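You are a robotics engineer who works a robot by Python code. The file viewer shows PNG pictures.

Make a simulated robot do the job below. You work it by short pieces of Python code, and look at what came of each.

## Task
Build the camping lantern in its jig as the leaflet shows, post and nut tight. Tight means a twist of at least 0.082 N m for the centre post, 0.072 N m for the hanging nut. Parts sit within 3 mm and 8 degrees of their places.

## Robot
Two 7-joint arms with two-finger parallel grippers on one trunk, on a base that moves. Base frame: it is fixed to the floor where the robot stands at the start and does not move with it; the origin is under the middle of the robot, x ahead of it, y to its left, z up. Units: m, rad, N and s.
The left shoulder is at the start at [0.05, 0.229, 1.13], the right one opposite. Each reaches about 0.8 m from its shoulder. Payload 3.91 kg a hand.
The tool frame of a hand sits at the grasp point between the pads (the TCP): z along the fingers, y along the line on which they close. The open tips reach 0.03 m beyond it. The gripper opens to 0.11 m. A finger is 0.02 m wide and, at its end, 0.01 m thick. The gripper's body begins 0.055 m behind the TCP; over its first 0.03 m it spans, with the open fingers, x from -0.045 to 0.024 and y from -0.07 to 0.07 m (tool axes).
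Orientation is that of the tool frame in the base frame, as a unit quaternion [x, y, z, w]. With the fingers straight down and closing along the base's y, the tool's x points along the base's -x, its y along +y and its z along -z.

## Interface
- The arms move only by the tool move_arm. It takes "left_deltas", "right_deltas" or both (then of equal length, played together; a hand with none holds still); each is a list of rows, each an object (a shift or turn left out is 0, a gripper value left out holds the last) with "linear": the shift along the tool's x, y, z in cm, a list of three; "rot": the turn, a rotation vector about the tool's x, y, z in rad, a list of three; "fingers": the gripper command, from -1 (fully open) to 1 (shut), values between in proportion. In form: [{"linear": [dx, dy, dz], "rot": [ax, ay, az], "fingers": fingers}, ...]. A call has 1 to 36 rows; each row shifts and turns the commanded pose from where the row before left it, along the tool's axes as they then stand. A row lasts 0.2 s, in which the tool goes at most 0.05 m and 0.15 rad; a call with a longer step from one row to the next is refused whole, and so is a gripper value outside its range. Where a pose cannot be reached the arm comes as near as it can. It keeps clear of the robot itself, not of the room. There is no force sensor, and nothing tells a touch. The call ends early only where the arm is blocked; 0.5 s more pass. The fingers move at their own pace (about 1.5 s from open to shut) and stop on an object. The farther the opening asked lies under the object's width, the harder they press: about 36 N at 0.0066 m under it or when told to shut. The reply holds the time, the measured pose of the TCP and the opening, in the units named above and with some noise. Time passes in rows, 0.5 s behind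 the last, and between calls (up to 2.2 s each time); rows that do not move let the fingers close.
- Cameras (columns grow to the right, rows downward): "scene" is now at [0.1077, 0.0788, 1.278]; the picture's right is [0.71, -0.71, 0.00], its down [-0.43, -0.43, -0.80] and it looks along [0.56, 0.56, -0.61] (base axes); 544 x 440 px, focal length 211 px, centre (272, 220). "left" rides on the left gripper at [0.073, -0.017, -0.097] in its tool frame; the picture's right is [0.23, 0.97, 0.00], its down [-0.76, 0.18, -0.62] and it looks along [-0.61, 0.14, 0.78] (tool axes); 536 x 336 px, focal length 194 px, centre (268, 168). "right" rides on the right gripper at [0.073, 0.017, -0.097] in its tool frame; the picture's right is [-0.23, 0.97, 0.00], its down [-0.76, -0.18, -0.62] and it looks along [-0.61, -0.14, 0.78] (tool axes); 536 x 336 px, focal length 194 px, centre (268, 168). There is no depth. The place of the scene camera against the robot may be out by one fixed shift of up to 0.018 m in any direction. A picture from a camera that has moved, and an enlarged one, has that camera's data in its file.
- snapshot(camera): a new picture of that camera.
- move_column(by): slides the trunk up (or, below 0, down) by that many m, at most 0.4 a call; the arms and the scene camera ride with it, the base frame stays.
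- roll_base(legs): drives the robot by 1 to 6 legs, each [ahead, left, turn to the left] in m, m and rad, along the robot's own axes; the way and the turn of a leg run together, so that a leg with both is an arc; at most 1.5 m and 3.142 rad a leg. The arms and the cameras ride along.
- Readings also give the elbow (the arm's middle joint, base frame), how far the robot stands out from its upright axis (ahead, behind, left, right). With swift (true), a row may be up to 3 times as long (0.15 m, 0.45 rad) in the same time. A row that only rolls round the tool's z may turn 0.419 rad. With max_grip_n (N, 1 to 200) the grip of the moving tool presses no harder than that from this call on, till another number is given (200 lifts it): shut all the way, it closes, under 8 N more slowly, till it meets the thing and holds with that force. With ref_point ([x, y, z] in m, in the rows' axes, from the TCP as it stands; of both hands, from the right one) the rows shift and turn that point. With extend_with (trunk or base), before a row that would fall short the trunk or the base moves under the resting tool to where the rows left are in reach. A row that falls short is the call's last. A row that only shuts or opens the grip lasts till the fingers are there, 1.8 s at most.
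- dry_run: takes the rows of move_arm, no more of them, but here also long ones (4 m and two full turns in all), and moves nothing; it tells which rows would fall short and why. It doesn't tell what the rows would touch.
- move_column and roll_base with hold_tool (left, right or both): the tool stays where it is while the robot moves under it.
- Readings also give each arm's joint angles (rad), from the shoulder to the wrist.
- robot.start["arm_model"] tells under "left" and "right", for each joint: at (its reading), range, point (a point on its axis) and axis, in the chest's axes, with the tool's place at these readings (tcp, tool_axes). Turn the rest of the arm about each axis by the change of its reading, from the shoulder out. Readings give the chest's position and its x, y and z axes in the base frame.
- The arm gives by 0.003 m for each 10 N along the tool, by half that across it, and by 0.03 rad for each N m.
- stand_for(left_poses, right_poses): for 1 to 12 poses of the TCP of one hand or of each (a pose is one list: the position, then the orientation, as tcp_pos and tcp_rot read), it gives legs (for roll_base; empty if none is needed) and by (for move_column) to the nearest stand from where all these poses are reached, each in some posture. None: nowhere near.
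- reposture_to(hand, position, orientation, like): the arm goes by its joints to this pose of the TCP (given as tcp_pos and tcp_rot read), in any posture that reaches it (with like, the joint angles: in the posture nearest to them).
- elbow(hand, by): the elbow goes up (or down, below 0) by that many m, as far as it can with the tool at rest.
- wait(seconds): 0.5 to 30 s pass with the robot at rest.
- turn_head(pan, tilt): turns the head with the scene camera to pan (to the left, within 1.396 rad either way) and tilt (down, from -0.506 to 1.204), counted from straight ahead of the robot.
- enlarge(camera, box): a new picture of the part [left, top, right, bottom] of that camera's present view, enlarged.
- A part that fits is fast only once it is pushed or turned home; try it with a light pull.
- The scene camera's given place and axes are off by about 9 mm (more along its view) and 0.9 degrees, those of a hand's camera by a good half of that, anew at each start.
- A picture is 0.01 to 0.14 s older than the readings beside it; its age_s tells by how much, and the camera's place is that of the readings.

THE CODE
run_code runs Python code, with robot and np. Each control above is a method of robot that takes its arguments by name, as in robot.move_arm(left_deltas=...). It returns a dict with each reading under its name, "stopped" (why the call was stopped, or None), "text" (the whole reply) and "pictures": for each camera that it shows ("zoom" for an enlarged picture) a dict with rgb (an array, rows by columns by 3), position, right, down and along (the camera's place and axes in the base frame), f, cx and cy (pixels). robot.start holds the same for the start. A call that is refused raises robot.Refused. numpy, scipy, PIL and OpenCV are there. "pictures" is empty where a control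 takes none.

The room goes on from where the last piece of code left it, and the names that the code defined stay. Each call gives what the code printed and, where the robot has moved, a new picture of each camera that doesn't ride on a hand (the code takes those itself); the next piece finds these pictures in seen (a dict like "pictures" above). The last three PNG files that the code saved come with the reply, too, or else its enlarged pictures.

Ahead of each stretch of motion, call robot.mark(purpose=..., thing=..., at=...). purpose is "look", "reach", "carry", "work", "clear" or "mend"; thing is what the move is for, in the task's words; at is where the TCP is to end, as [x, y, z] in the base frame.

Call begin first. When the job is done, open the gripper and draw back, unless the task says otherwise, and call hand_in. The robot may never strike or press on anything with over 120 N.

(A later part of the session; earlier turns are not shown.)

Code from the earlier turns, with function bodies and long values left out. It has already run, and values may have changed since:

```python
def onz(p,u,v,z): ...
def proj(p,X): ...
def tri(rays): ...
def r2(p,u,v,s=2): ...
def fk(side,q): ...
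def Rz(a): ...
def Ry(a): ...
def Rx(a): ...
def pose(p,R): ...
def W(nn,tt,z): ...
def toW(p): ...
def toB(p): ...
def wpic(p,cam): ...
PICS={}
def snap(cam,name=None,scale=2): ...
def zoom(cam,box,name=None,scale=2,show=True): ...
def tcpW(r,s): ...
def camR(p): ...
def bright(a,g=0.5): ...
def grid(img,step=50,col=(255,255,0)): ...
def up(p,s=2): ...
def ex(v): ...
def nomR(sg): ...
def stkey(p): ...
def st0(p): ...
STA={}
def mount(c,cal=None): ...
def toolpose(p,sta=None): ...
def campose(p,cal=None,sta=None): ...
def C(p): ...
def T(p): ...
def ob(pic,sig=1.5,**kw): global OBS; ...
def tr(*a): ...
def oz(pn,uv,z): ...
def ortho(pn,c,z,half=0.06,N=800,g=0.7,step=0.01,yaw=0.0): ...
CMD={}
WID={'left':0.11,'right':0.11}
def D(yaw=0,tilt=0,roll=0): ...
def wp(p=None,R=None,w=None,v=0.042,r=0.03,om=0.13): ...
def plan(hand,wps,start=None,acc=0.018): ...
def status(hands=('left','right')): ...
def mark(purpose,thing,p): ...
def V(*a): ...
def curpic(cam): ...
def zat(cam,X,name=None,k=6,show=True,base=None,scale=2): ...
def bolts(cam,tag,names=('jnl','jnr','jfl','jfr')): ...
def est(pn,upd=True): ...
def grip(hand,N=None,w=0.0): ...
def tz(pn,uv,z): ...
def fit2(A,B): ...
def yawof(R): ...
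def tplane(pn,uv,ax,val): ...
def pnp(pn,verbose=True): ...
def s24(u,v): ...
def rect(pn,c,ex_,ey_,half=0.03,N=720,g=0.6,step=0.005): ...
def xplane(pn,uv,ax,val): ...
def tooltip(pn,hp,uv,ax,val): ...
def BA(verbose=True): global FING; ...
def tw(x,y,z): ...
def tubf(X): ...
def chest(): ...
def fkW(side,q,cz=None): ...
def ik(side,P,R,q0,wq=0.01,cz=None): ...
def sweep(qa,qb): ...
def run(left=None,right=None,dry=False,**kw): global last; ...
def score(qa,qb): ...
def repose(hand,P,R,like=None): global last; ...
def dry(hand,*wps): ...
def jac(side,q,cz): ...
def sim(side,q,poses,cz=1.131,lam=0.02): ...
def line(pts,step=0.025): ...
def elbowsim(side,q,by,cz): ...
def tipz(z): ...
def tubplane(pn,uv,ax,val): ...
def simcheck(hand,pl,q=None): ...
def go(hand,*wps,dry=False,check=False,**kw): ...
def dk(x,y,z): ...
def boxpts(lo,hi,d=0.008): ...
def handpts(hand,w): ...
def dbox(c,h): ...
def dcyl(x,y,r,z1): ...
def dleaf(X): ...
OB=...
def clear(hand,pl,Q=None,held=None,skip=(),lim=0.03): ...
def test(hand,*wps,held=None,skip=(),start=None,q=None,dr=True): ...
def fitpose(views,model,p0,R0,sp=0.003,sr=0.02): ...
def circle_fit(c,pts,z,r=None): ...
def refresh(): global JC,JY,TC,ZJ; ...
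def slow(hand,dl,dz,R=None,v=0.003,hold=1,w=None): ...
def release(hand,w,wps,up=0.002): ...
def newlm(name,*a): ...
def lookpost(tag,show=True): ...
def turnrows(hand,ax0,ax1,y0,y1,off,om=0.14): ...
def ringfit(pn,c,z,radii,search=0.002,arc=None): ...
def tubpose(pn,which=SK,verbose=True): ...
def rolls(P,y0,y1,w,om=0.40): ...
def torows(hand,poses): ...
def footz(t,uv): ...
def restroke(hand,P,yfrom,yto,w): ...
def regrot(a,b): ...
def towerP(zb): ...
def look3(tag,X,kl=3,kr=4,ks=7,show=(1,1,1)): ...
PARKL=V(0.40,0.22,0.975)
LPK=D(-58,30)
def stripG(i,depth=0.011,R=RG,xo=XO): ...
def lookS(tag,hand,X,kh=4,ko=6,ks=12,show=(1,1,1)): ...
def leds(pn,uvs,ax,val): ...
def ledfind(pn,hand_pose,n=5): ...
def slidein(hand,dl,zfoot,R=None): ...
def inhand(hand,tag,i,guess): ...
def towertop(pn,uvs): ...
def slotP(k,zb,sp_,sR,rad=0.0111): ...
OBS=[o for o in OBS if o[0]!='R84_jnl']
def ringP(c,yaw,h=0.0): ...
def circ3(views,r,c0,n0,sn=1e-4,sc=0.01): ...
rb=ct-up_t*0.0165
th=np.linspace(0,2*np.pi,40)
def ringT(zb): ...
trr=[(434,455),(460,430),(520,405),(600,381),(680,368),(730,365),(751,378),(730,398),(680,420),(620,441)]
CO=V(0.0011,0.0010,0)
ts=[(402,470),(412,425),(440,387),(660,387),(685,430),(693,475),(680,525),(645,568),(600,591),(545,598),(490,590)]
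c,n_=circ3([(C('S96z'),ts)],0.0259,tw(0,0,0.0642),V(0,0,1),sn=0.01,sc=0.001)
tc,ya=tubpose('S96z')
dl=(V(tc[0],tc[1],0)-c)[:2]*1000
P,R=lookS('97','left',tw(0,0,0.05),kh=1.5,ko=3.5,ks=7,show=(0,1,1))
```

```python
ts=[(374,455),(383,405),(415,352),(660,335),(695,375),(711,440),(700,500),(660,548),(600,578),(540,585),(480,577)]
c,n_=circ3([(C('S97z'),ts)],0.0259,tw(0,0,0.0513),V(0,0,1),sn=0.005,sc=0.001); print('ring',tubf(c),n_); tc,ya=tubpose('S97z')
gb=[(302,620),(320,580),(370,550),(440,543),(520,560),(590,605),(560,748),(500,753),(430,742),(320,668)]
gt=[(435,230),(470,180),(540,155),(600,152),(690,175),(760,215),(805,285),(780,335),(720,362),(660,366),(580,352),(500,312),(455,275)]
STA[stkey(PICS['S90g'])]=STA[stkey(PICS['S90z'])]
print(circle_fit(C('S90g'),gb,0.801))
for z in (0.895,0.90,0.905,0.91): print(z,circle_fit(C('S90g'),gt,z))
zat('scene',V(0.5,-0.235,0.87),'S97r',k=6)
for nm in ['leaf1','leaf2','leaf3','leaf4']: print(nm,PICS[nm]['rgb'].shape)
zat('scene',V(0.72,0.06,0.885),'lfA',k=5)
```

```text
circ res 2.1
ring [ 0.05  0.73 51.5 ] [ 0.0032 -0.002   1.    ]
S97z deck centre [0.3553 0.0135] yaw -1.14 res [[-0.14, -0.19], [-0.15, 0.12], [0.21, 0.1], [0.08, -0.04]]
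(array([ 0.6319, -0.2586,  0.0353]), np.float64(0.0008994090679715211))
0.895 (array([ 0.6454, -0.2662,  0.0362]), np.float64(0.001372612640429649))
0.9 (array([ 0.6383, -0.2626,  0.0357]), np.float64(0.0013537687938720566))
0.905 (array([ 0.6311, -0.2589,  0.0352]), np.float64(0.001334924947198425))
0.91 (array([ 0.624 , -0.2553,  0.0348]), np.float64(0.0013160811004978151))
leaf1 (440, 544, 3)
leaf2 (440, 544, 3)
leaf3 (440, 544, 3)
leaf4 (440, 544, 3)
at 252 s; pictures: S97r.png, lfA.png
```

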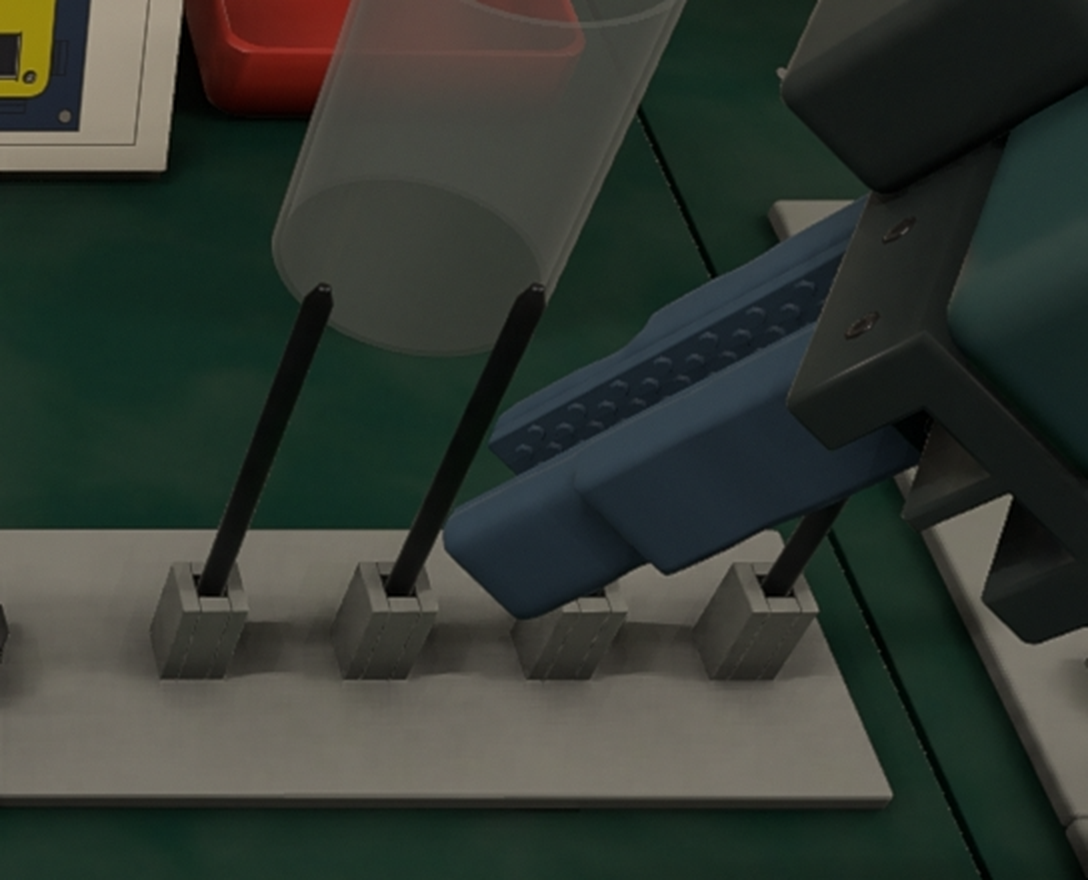

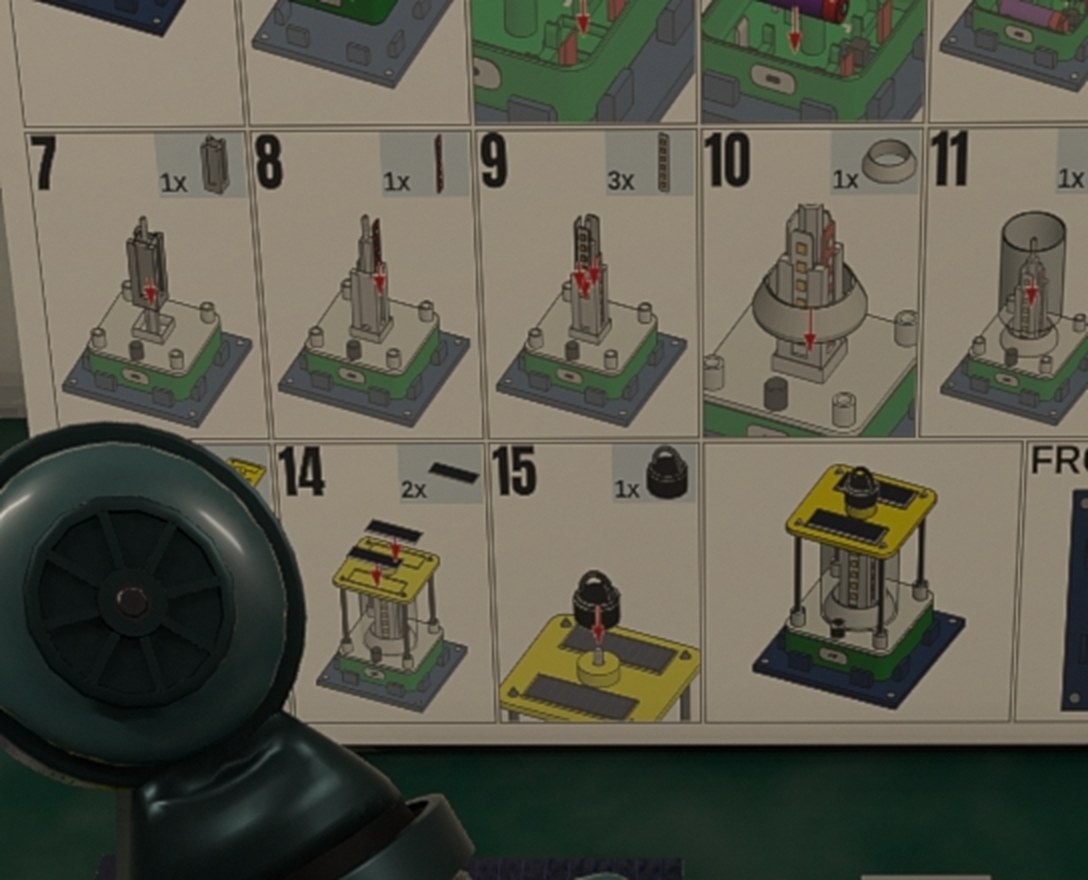

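```python
TC=V(tc[0],tc[1],ZJ); JY=ya
OB['ringJ']=dcyl(TC[0],TC[1],0.026,ZJ+0.0515)
GC=V(0.6315,-0.2587,0.801); GH=0.104
OB['glass']=dcyl(GC[0],GC[1],0.036,0.905)
p0,R0=CMD['left']
WL=[wp(p0-R0@V(0,0,0.055)+V(0,0,0.012),v=0.025,r=0.03),wp(V(0.425,0.15,0.975),D(-90,35),0.05,r=0.04),wp(PARKL,LPK,0.026)]
keepL=WID['left']; WID['left']=0.073; test('left',*WL,start=(p0+V(0,0,0.003),R0)); WID['left']=keepL
plL=release('left',0.073,WL,up=0.003); WID['left']=keepL
PG=GC+V(0,0,GH-0.017); RGg=D(10)
WR=[wp(V(0.53,-0.235,1.0),D(30,10),0.07,r=0.06),wp(PG+V(0,0,0.085),RGg,0.09,v=0.03,r=0.02),wp(PG+V(0,0,0.062),v=0.006)]
qe,st=test('right',*WR)
kk=WID['right']; WID['right']=0.088
qe,st=test('right',wp(PG),start=st,q=qe); WID['right']=0.072
qe,st=test('right',wp(PG+V(0,0,0.135),r=0.05),wp(tw(0.04,-0.05,0.185+GH-0.017),D(55),r=0.04),wp(tw(0,0,0.175+GH-0.017),D(60)),wp(tw(0,0,0.035+GH-0.017)),start=st,q=qe,held=V(0,0,GH-0.017)+np.array([V(0.036*np.cos(a),0.036*np.sin(a),0) for a in th]),skip=('glass','table','tub'))
WID['right']=kk
plR=plan('right',WR); plR=plR+[plR[-1]]
print(len(plL),len(plR))
```

```text
sim left end [ 1.37  1.31 -1.33  2.22  1.61 -1.12 -0.12] max q2 1.31 margins [1.6  0.97 1.16 0.3  0.87 0.58 1.7 ] err 0.0 elbow [0.15 0.52 1.12]
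clearance mm: {'post/body': 13.7, 'tower/body': 25.6, 'sB/body': 19.5, 'sF/body': 29.1, 'sL/body': 18.6, 'post/fing': 29.5, 'tub/fing': 6.8, 'tower/fing': 16.7, 'sR/fing': 23.3, 'sB/fing': 22.8, 'sF/fing': 22.5, 'sL/fing': 23.0, 'knob/fing': 14.4, 'sock-11/fing': 6.8, 'sock1-1/fing': 6.7, 'ringJ/fing': 10.2}
sim right end [ 1.52  0.42 -1.42  0.75  1.45 -1.63  0.15] max q2 1.17 margins [1.41 0.82 1.14 0.34 1.33 0.34 2.76] err 0.0 elbow [ 0.34 -0.34  1.13]
clearance mm: {'glass/fing': 17.5}
13 rows: every row is in reach
sim right end [ 1.43  0.4  -1.44  0.72  1.43 -1.52  0.14] max q2 0.42 margins [1.47 0.8  1.13 0.68 1.42 0.41 2.85] err 0.0 elbow [ 0.34 -0.33  1.1 ]
clearance mm: {'glass/fing': 8.0}
sim right end [ 1.45  0.25 -1.5   1.89  1.47 -1.64  0.58] max q2 0.53 margins [1.28 0.63 1.06 0.62 1.11 0.13 2.41] err 0.0 elbow [ 0.35 -0.29  1.1 ]
clearance mm: {'post/held': 10.1, 'sR/held': 21.8, 'sB/held': 21.8, 'sF/held': 22.1, 'sL/held': 21.8, 'tower/held': 16.0, 'post/fing': 28.7, 'sR/fing': 23.9, 'sB/fing': 21.8, 'sF/fing': 22.1, 'sL/fing': 24.3, 'knob/held': 3.2, 'ringJ/held': 10.0, 'tower/fing': 16.6, 'sock-11/held': 18.3, 'sock-1-1/held': 18.4, 'sock11/held': 18.4, 'sock1-1/held': 18.6, 'post/body': 12.0}
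16 14
at 252 s; pictures: scene
```

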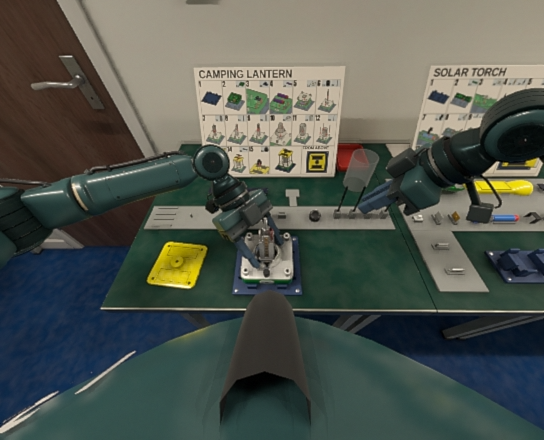

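```python
h0=(CMD['right'][0],CMD['right'][1],WID['right']); plR2=[h0]*2+plR
if run(left=plL,right=plR2,dry=True):
    mark('reach','glass globe',PG)
    run(left=plL,right=plR2)
    snap('right','R98'); zat('right',GC+V(0,0,0.07),'R98z',k=2); zat('scene',tw(0,0,0.05),'S98z',k=7); bolts('scene','S98'); pnp('S98z',False)
    zat('scene',GC+V(0,0,0.06),'S98g',k=7,show=False); bolts('left','L98'); zat('left',tw(0,0,0.07),'L98z',k=3,show=False); pnp('L98z',False)
```

```text
16 rows: every row is in reach
left t 255.1 P [0.399  0.2189 0.9728] err mm [-1.  -1.1 -2.2] rot err [ 0.0015 -0.0031  0.0042] w 0.0264 q [1.323, 1.302, -1.292, 2.225, 1.592, -1.121, -0.106] elbow [0.148 0.524 1.118] chest z 1.136
right t 255.1 P [ 0.6315 -0.2595  0.9473] err mm [-0.  -0.8 -2.7] rot err [ 0.      0.     -0.0004] w 0.0899 q [1.518, 0.412, -1.412, 0.737, 1.438, -1.627, 0.14] elbow [ 0.342 -0.333  1.126] chest z 1.136
scene bolts {'jnl': [-0.04, -0.23, 5538], 'jnr': [-0.13, -0.14, 5395], 'jfl': [-0.17, -0.24, 5598], 'jfr': [-0.14, -0.25, 5468]}
left bolts {'jnl': [0.03, -0.11, 5055], 'jfl': [0.13, -0.11, 5389]}
at 255 s; pictures: scene, R98.png, R98z.png, S98z.png
```

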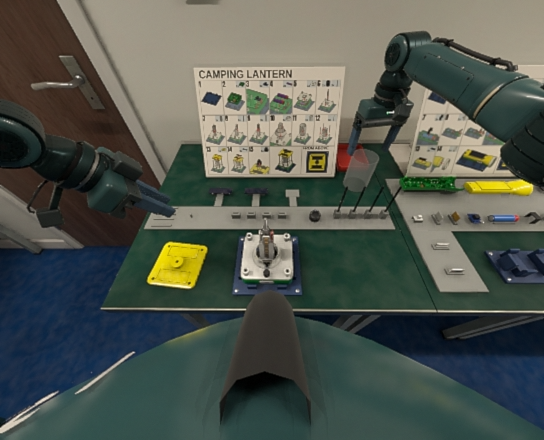

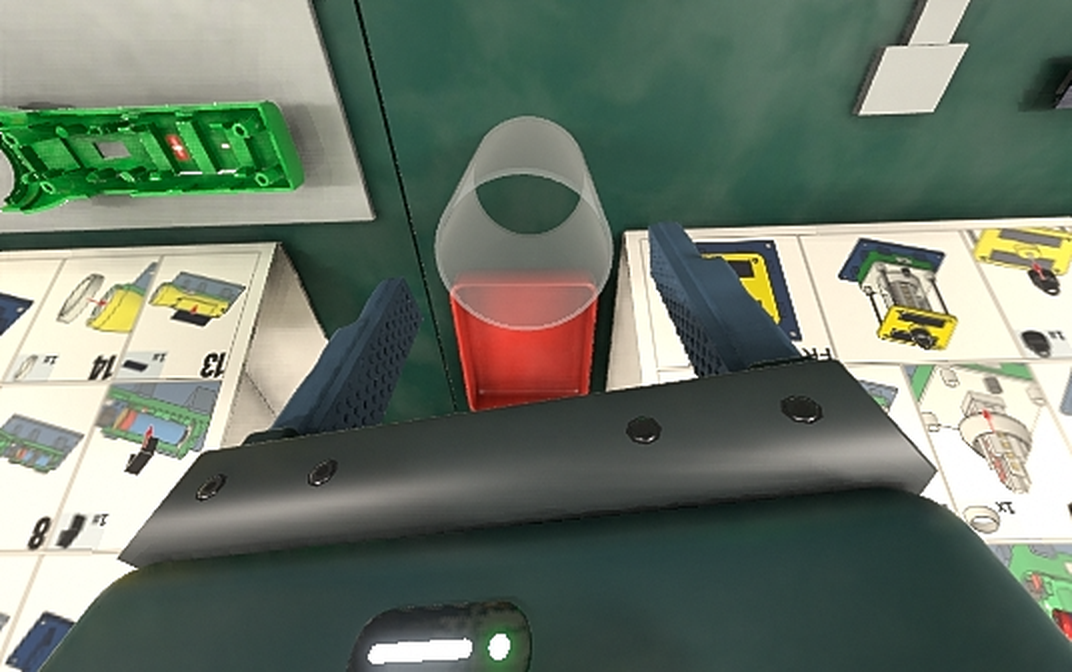

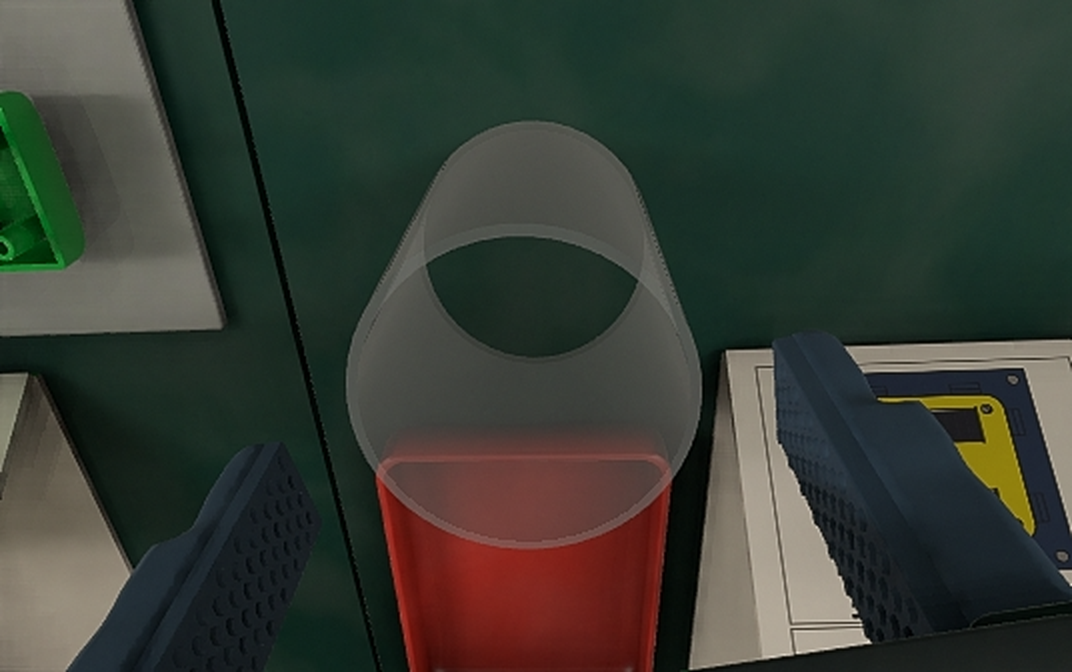

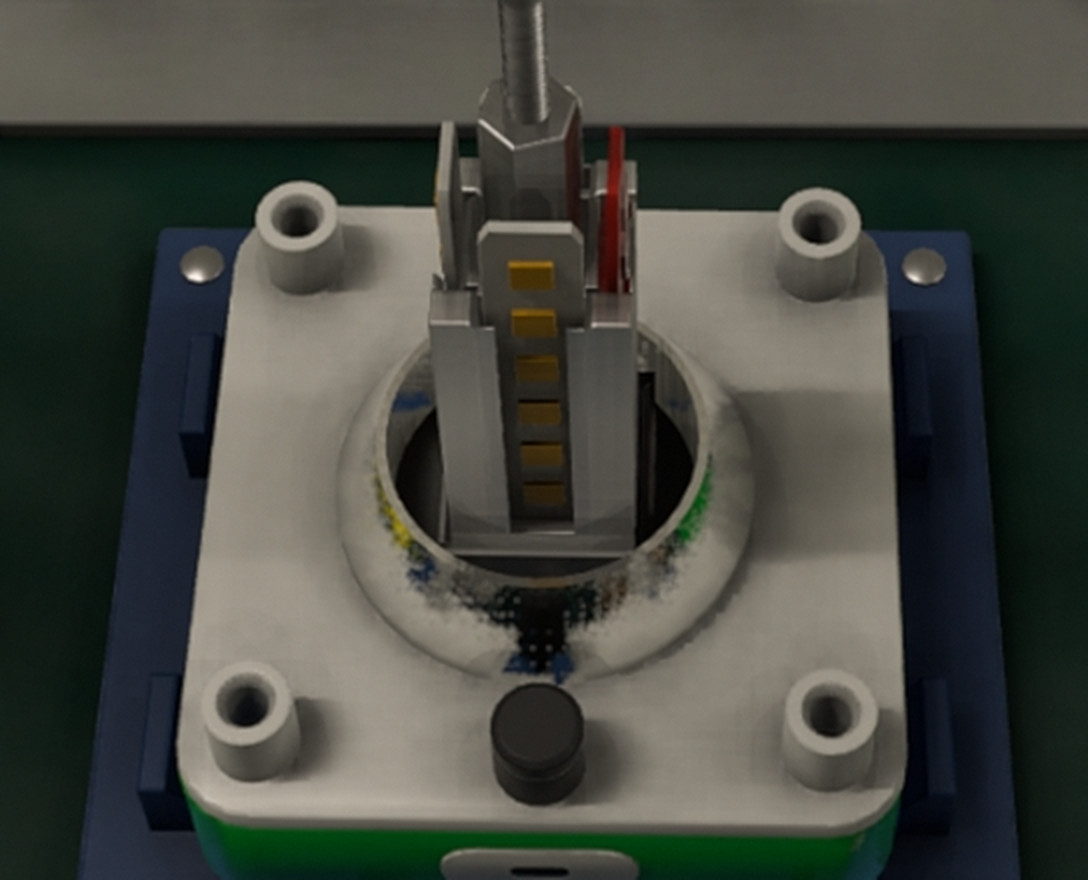

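```python
P,R=est('R98z')
gO=[(347,385),(365,320),(420,258),(520,224),(620,252),(683,315),(701,385),(680,465),(620,525),(530,549),(430,522),(368,455)]
gI=[(360,385),(430,264),(520,237),(612,261),(688,385),(612,516),(530,537),(436,511)]
gB=[(445,168),(480,135),(535,121),(590,137),(628,172)]
gBI=[(428,270),(445,312),(485,346),(535,358),(590,342),(628,303),(640,270)]
for z in (0.903,0.905,0.907): print(z,circle_fit(C('R98z'),gO,z),circle_fit(C('R98z'),gI,z)[0])
print('bot',circle_fit(C('R98z'),gB,0.801),circle_fit(C('R98z'),gBI,0.801))
print('ring foot',circle_fit(C('S98z'),[(337,490),(345,545),(375,605),(430,655),(640,666),(700,625),(742,565),(754,490),(740,425),(352,425)],ZJ+0.035), TC)
```

```text
right actual [ 0.632  -0.259   0.9485] actual-cmd mm [ 0.55 -0.33 -1.53] rot [ 0.0033 -0.0019  0.003 ]
0.903 (array([ 0.6338, -0.2602,  0.0359]), np.float64(0.00034300891107053033)) [ 0.6331 -0.2603  0.0333]
0.905 (array([ 0.6327, -0.2601,  0.0354]), np.float64(0.00033825487524214576)) [ 0.632  -0.2602  0.0328]
0.907 (array([ 0.6317, -0.26  ,  0.0349]), np.float64(0.00033350083938622765)) [ 0.631  -0.2601  0.0323]
bot (array([ 0.6318, -0.2598,  0.0343]), np.float64(0.00014687286121660426)) (array([ 0.634 , -0.2606,  0.0335]), np.float64(0.00029828017779794797))
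ring foot (array([0.3557, 0.0142, 0.0334]), np.float64(0.0005435768120184842)) [0.3553 0.0135 0.8089]
at 255 s; pictures: none, as the robot has not moved
```

```python
GC=V(0.6323,-0.2600,0.801); PG=GC+V(-0.0003,0.0002,GH-0.0165)
mark('reach','glass globe',PG)
run(right=plan('right',[wp(PG+V(0,0,0.008),v=0.018,r=0.002,w=0.082),wp(PG,v=0.004,w=0.080)]))
grip('right',18)
zat('right',GC+V(0,0,0.07),'R99z',k=1.6); P,R=est('R99z')
```

```text
right t 256.8 P [ 0.6321 -0.2611  0.8865] err mm [ 0.1 -1.3 -2. ] rot err [0.0022 0.0018 0.0059] w 0.0802 q [1.417, 0.394, -1.408, 0.696, 1.405, -1.529, 0.117] elbow [ 0.344 -0.329  1.09 ] chest z 1.1347
right t 257.8 P [ 0.6321 -0.2613  0.8866] err mm [ 0.1 -1.5 -1.9] rot err [0.0022 0.0018 0.0059] w 0.0713 q [1.417, 0.394, -1.408, 0.696, 1.405, -1.529, 0.119] elbow [ 0.344 -0.329  1.09 ] chest z 1.1347
right actual [ 0.6328 -0.2597  0.8867] actual-cmd mm [ 0.78  0.07 -1.76] rot [0.0027 0.0027 0.0034]
at 258 s; pictures: scene, R99z.png
```

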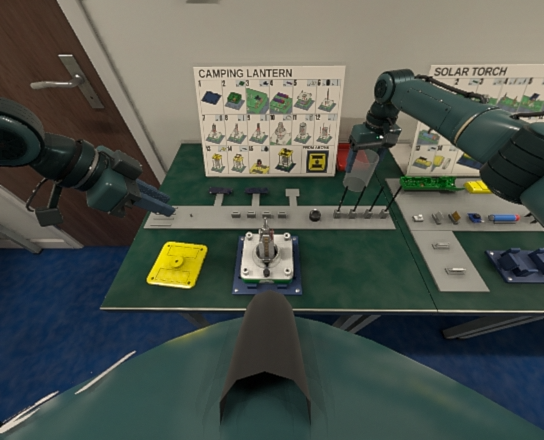

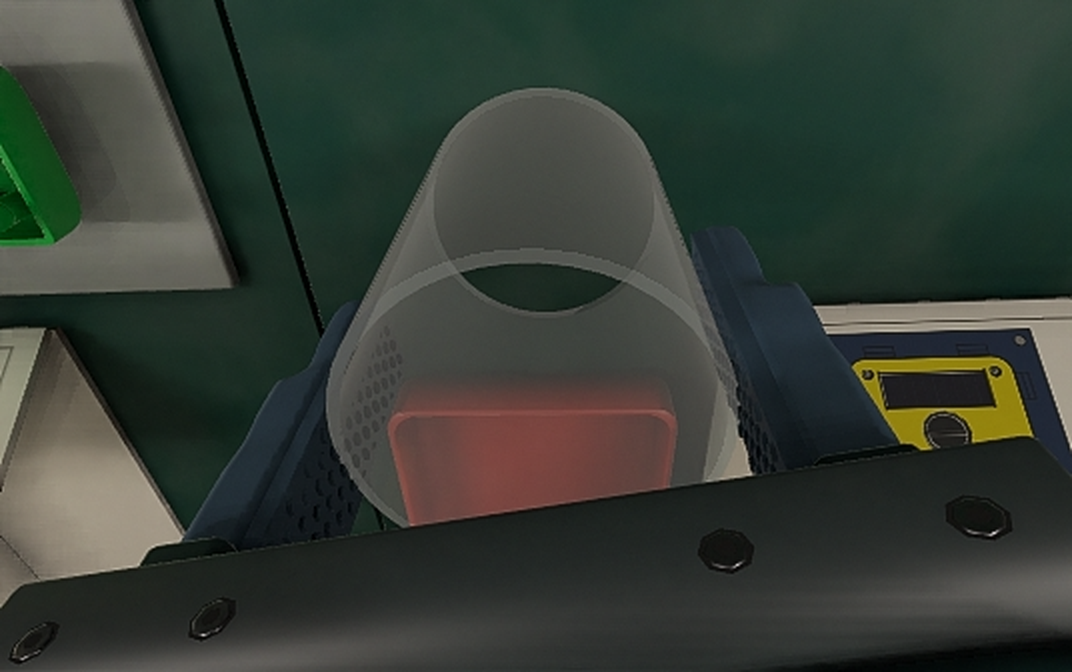

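```python
gO=[(328,400),(345,345),(400,288),(470,256),(535,248),(600,258),(670,296),(720,355),(345,465),(385,512)]
gBI=[(434,205),(445,150),(490,107),(545,95),(600,110),(642,152),(655,205),(640,265),(600,300),(545,312),(490,297),(452,260)]
gt_,_=circ3([(T('R99z'),gO)],0.036,V(0,0,-0.018),V(0,0,-1),sc=0.002); gb_,_=circ3([(T('R99z'),gBI)],0.034,V(0,0,0.0857),V(0,0,-1),sc=0.001); print(gt_*1000,gb_*1000, R.T@(GC-P)*1000)
gb_=V(gb_[0],gb_[1],0.0857)
RGs=D(55)
def glassT(zb): return tw(0.0002,0.0004,zb)-RGs@gb_
heldG=gb_+np.array([V(0.036*np.cos(a),0.036*np.sin(a),-h) for a in th for h in (0,0.03,0.06,0.104)])
OB.pop('glass',None); p0=CMD['right'][0]
W2=[wp(p0+V(0,0,0.03),v=0.02,r=0.01),wp(p0+V(-0.012,0.005,0.15),r=0.045),wp(glassT(0.183)+V(0.035,-0.035,0),RGs,r=0.03),wp(glassT(0.178),v=0.02,r=0.008),wp(glassT(0.07),v=0.018,r=0.001),wp(glassT(0.06),v=0.004)]
kk=WID['right']; WID['right']=0.072; test('right',*W2,held=heldG,skip=('table',)); WID['right']=kk
```

```text
circ res 1.7
circ res 1.2
[ -1.8512  -0.4305 -14.9992] [-0.7051  0.141  85.695 ] [ 0.3268 -0.4577 85.7415]
sim right end [ 1.47  0.25 -1.44  1.89  1.51 -1.7   0.67] max q2 0.52 margins [1.3  0.61 1.12 0.62 1.12 0.11 2.32] err 0.0 elbow [ 0.35 -0.28  1.11]
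clearance mm: {'post/held': 15.9, 'sR/held': 21.4, 'sB/held': 21.7, 'sF/held': 22.1, 'sL/held': 22.2, 'tower/held': 15.8, 'post/fing': 28.8, 'sR/fing': 23.3, 'sB/fing': 21.9, 'sF/fing': 22.0, 'sL/fing': 23.6, 'knob/held': 11.4, 'ringJ/held': 12.8, 'tower/fing': 18.6, 'sock-11/held': 21.0, 'sock11/held': 21.1, 'sock-1-1/held': 21.7, 'sock1-1/held': 21.9, 'tub/held': 25.0}
24 rows: every row is in reach
at 258 s; pictures: scene
```

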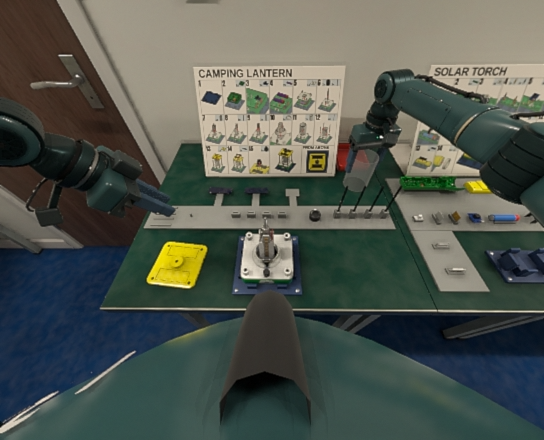

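```python
mark('carry','glass globe',glassT(0.035))
pl=plan('right',W2); run(right=pl)
P,R=lookS('100','right',tw(0,0,0.06),kh=2.2,ko=3.2,ks=7); print('glass foot by hand',tubf(P+R@gb_))
```

```text
right t 262.9 P [0.3557 0.0141 0.9544] err mm [ 0.5  0.9 -0.2] rot err [0.0014 0.0025 0.0003] w 0.0713 q [1.632, 0.255, -1.593, 1.887, 1.627, -1.543, 0.672] elbow [ 0.354 -0.288  1.151] chest z 1.1335
right bolts {'jfr': [0.22, 0.8, 4954]}
right actual [0.3558 0.0143 0.9545] actual-cmd mm [ 0.57  1.03 -0.08] rot [ 0.0035  0.003  -0.0018]
left bolts {'jnl': [0.07, -1.34, 5018], 'jnr': [-1.17, -3.41, 3725], 'jfl': [0.66, -1.43, 5428]}
scene bolts {'jnl': [-0.11, -0.11, 5506], 'jnr': [-0.15, -0.08, 5366], 'jfr': [-0.2, -0.16, 5508]}
glass foot by hand [ 0.49  1.73 59.92]
at 263 s; pictures: scene, R100z.png, L100z.png, S100z.png
```

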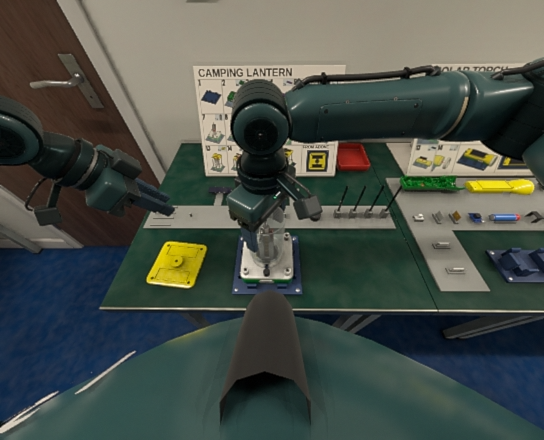

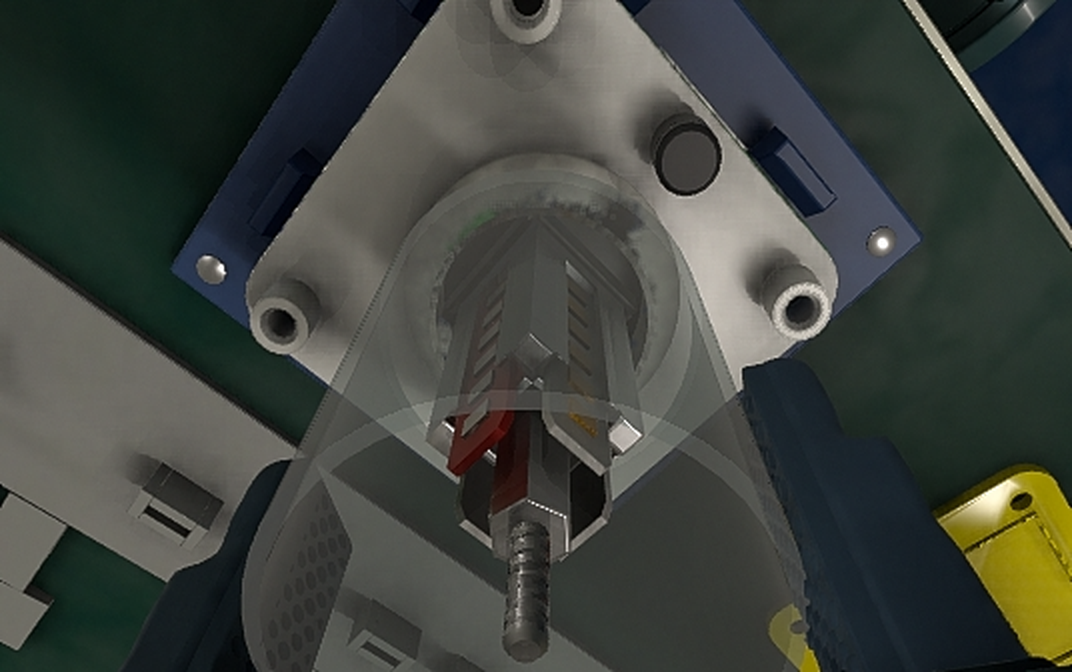

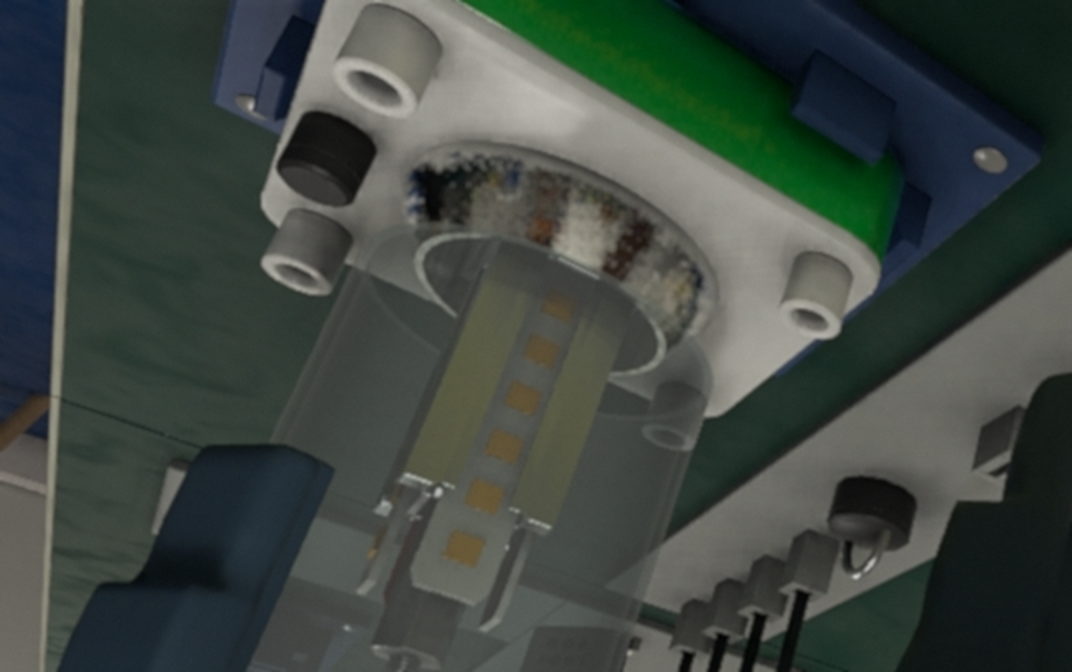

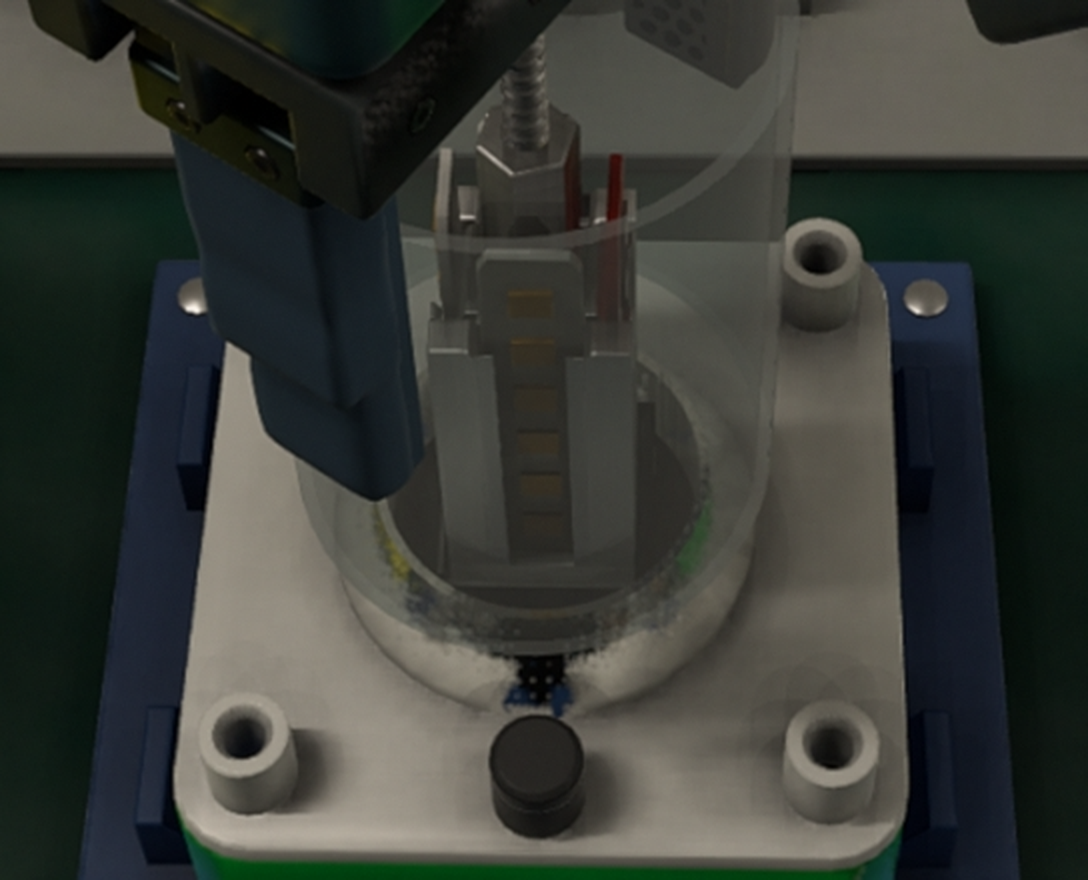

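```python
OBS=[o for o in OBS if o[0]!='L100_jnr']; pnp('L100z',False)
gs=[(299,490),(318,550),(360,600),(430,640),(530,657),(620,643),(700,600),(750,535),(770,460)]
gl=[(345,262),(365,238),(410,224),(712,385),(700,350)]
gr=[(418,222),(455,188),(500,171),(550,167),(605,181),(650,212)]
c,n_=circ3([(C('S100z'),gs),(C('R100z'),gr),(C('L100z'),gl)],0.0356,tw(0,0,0.06),V(0,0,1),sn=0.003); print('glass foot',tubf(c))
print(circle_fit(C('S100z'),gs,ZJ+0.060), circle_fit(C('R100z'),gr,ZJ+0.060))
```

```text
circ res 4.8
glass foot [-0.12  1.84 59.31]
(array([0.3556, 0.0154, 0.0361]), np.float64(0.0003789217672427181)) (array([0.3549, 0.0138, 0.0346]), np.float64(0.0002088856947285861))
at 263 s; pictures: none, as the robot has not moved
```

```python
p0=CMD['right'][0]; p1=p0+V(-0.0001,-0.0011,0)
run(right=plan('right',[wp(p1+V(0,0,-0.006),v=0.004,r=0.002),wp(p1+V(0,0,-0.018),v=0.005,r=0.001),wp(p1+V(0,0,-0.0268),v=0.002)]))
P,R=lookS('101','right',tw(0,0,0.045),kh=2.6,ko=4,ks=7); print('glass foot by hand',tubf(P+R@gb_))
```

```text
right t 264.9 P [0.3551 0.0128 0.9307] err mm [0.  0.7 2.9] rot err [0.0014 0.0025 0.0003] w 0.0712 q [1.588, 0.258, -1.63, 1.89, 1.573, -1.511, 0.674] elbow [ 0.355 -0.289  1.138] chest z 1.1337
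right bolts {'jfr': [0.37, 0.47, 4971]}
right actual [0.3553 0.0132 0.9305] actual-cmd mm [0.16 1.12 2.74] rot [ 0.0023  0.0022 -0.0019]
left bolts {'jnl': [0.04, -1.31, 5000], 'jnr': [-1.14, -3.39, 3754], 'jfl': [0.64, -1.44, 5417]}
scene bolts {'jnl': [-0.09, -0.14, 5554], 'jnr': [-0.1, -0.13, 5370], 'jfl': [-0.27, 0.08, 5348], 'jfr': [-0.15, -0.19, 5546]}
glass foot by hand [ 0.07  0.62 35.94]
at 265 s; pictures: scene, R101z.png, L101z.png, S101z.png
```

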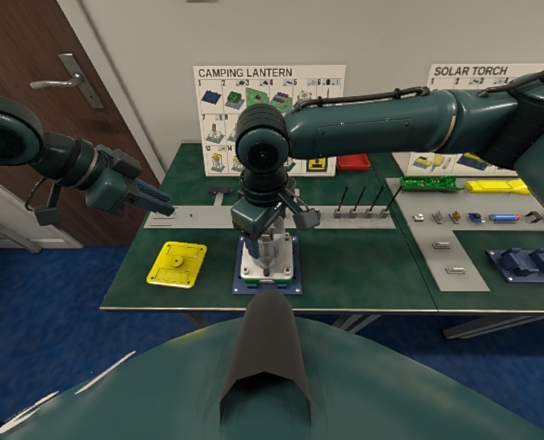

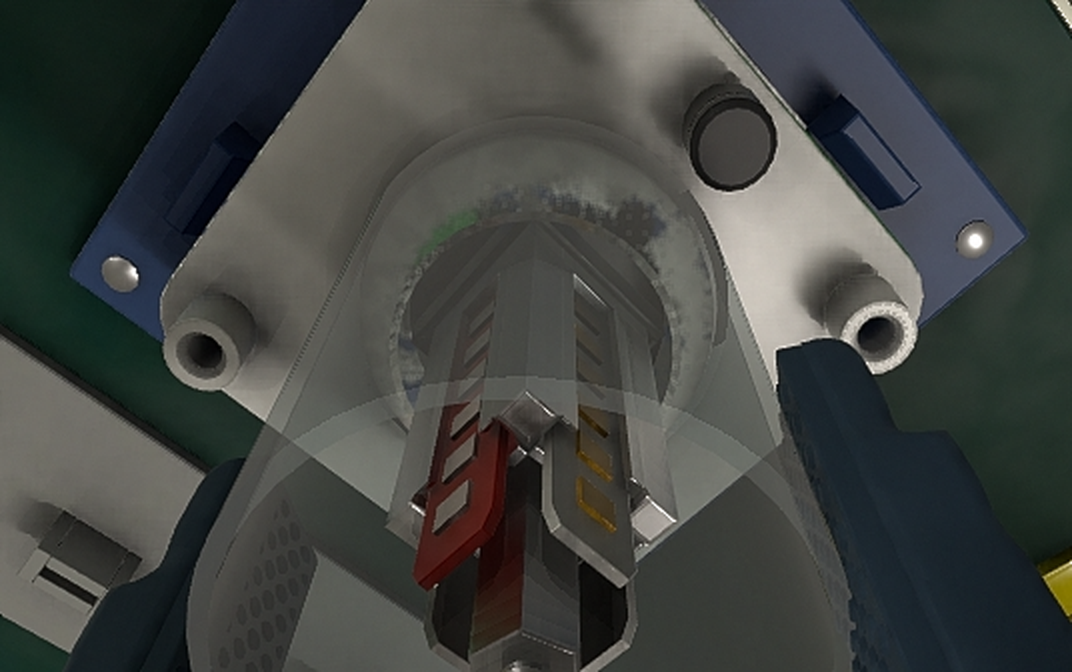

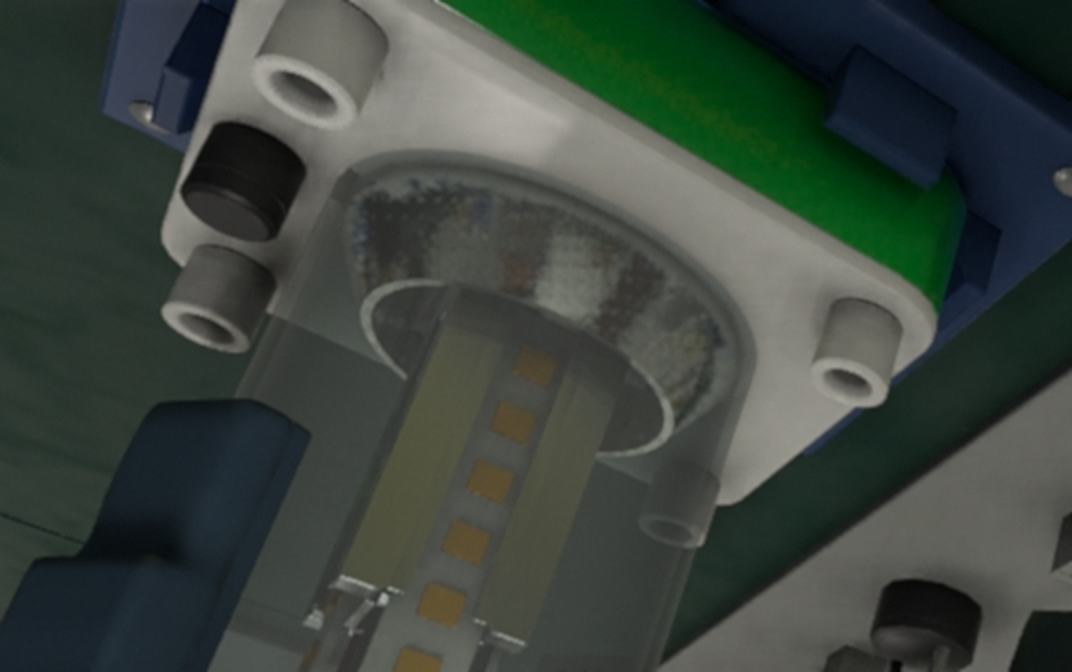

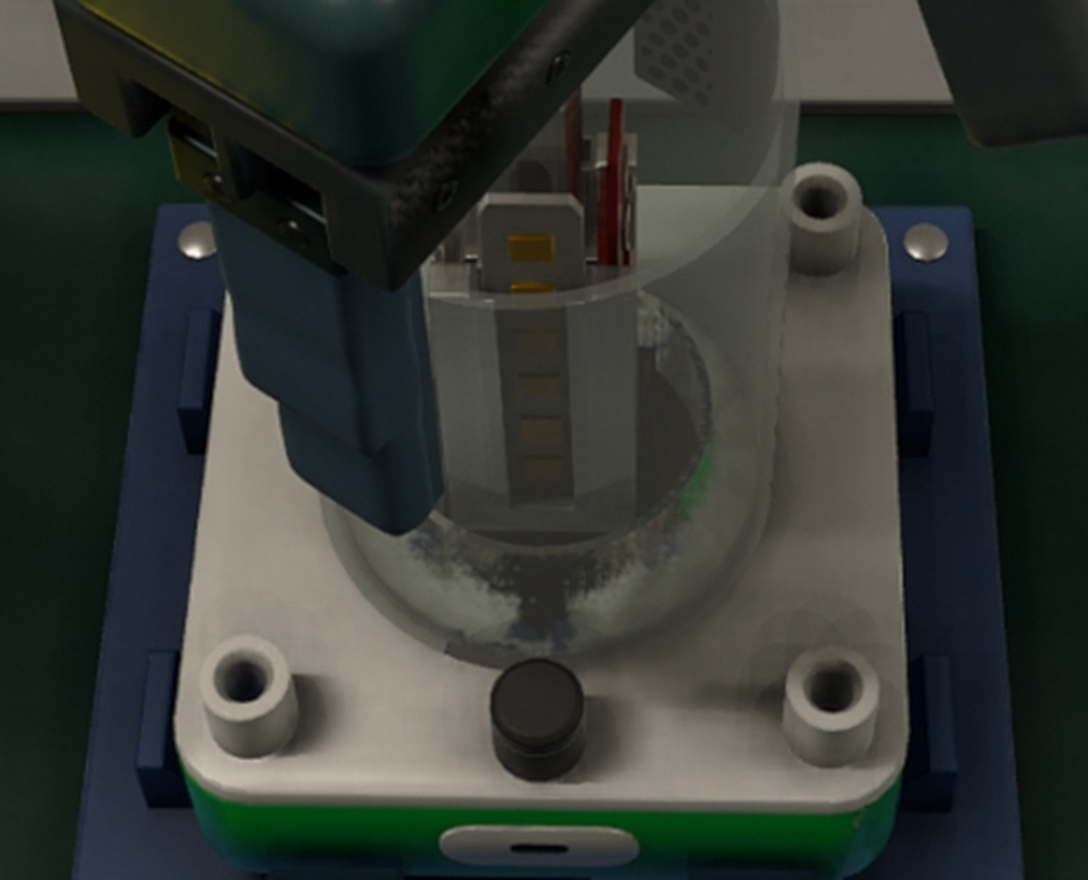

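```python
OBS=[o for o in OBS if o[0]!='L101_jnr']
zat('scene',V(0.496,-0.236,0.865),'S101r',k=6); STA[stkey(PICS['S101r'])]=STA[stkey(PICS['S101z'])]
zat('left',V(0.496,-0.236,0.865),'L101r',k=7); pnp('L101z',False)
print([k for k in PICS if k.startswith('R6') or k.startswith('R7')])
```

```text
['R6', 'R6_jnr', 'R6z', 'R7', 'R7z', 'R7p', 'R60z', 'R63z', 'R63_jnr', 'R63_jfr', 'R64z', 'R64_jnr', 'R64_jfr', 'R65z', 'R66z', 'R66_jnr', 'R66_jfr', 'R67z', 'R67_jnr', 'R67_jfr', 'R67s', 'R68', 'R68z', 'R68_jfl', 'R68_jfr', 'R68t', 'R69z', 'R69_jfl', 'R69_jfr', 'R70z', 'R70_jnr', 'R70_jfr', 'R70f', 'R71z', 'R71_jnr', 'R71_jfr', 'R72z', 'R72_jnl', 'R72_jnr', 'R72_jfr', 'R73z', 'R73_jnl', 'R73_jnr', 'R73_jfr', 'R74z', 'R74_jfr', 'R75z', 'R76z', 'R77z', 'R77_jnr', 'R77_jfl', 'R77_jfr', 'R78z', 'R78_jnr', 'R78_jfl', 'R78_jfr', 'R79z', 'R79_jnr', 'R79_jfr']
at 265 s; pictures: S101r.png, L101r.png
```

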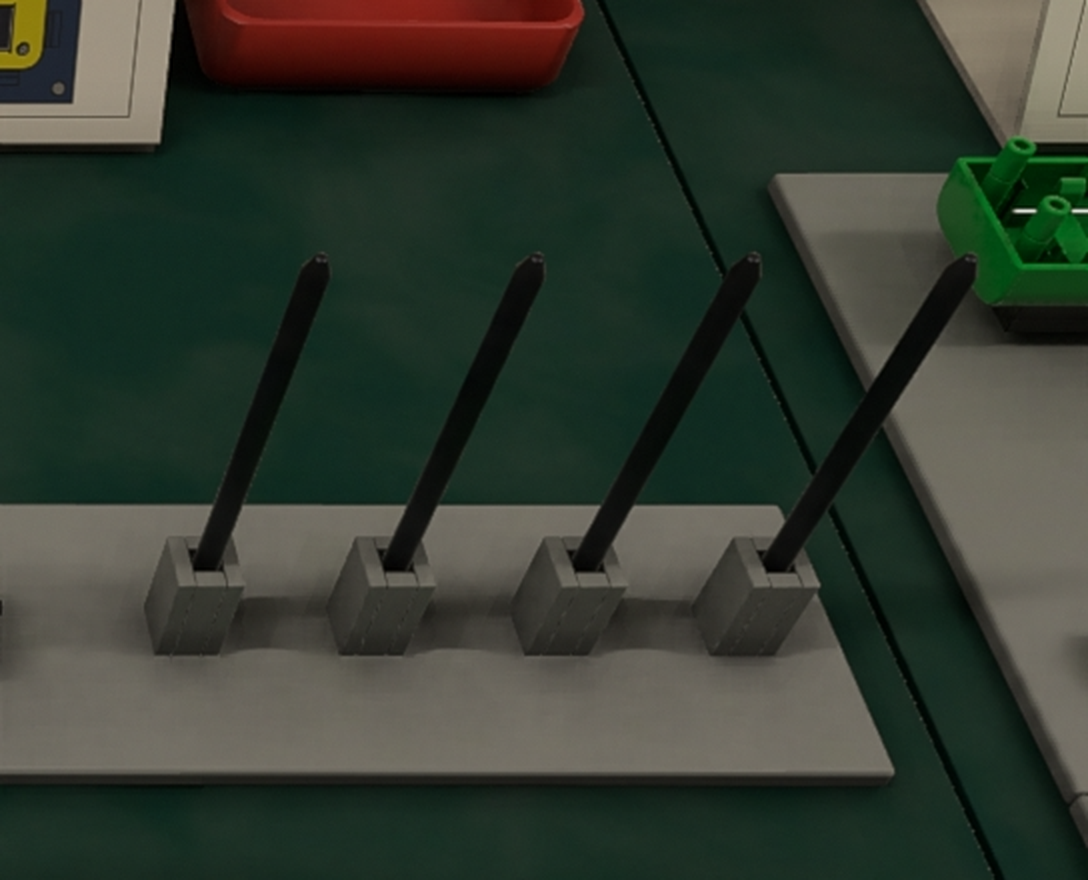

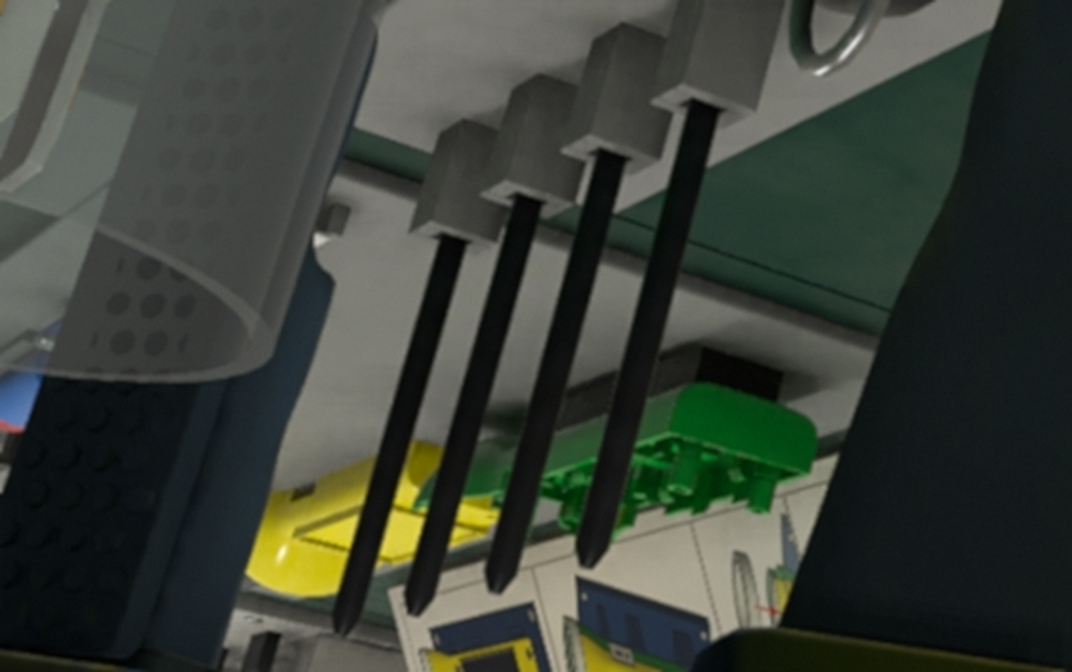

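```python
RT_={};RB_={}
for i,(a,b,c_,d_) in enumerate([((321,257),(588,567),(208,563),(705,107)),((538,256),(497,591),(398,563),(610,156)),((754,256),(414,614),(588,563),(527,200)),((971,257),(341,632),(777,563),(453,239))]):
    RT_[i],e1=tr('S101r',a,'L101r',b); RB_[i],e2=tr('S101r',c_,'L101r',d_); u=(RT_[i]-RB_[i]); u/=np.linalg.norm(u); print(i,RT_[i].round(4),e1,RB_[i].round(4),e2,u.round(4))
print('dia',np.linalg.norm(xplane('S101r',(254,400),0,0.4925)-xplane('S101r',(281,400),0,0.4925)))
```

```text
0 [ 0.4954 -0.174   0.9191] 0.23 [ 0.4932 -0.1725  0.831 ] 0.58 [ 0.0249 -0.0176  0.9995]
1 [ 0.4952 -0.2161  0.9191] 0.1 [ 0.4923 -0.2141  0.8315] 0.49 [ 0.0323 -0.023   0.9992]
2 [ 0.4944 -0.2577  0.9194] 0.1 [ 0.4919 -0.2558  0.8318] 0.51 [ 0.0289 -0.021   0.9994]
3 [ 0.4939 -0.2996  0.9192] 0.04 [ 0.4915 -0.2972  0.8319] 0.52 [ 0.0282 -0.027   0.9992]
dia 0.005554132794063273
at 265 s; pictures: none, as the robot has not moved
```

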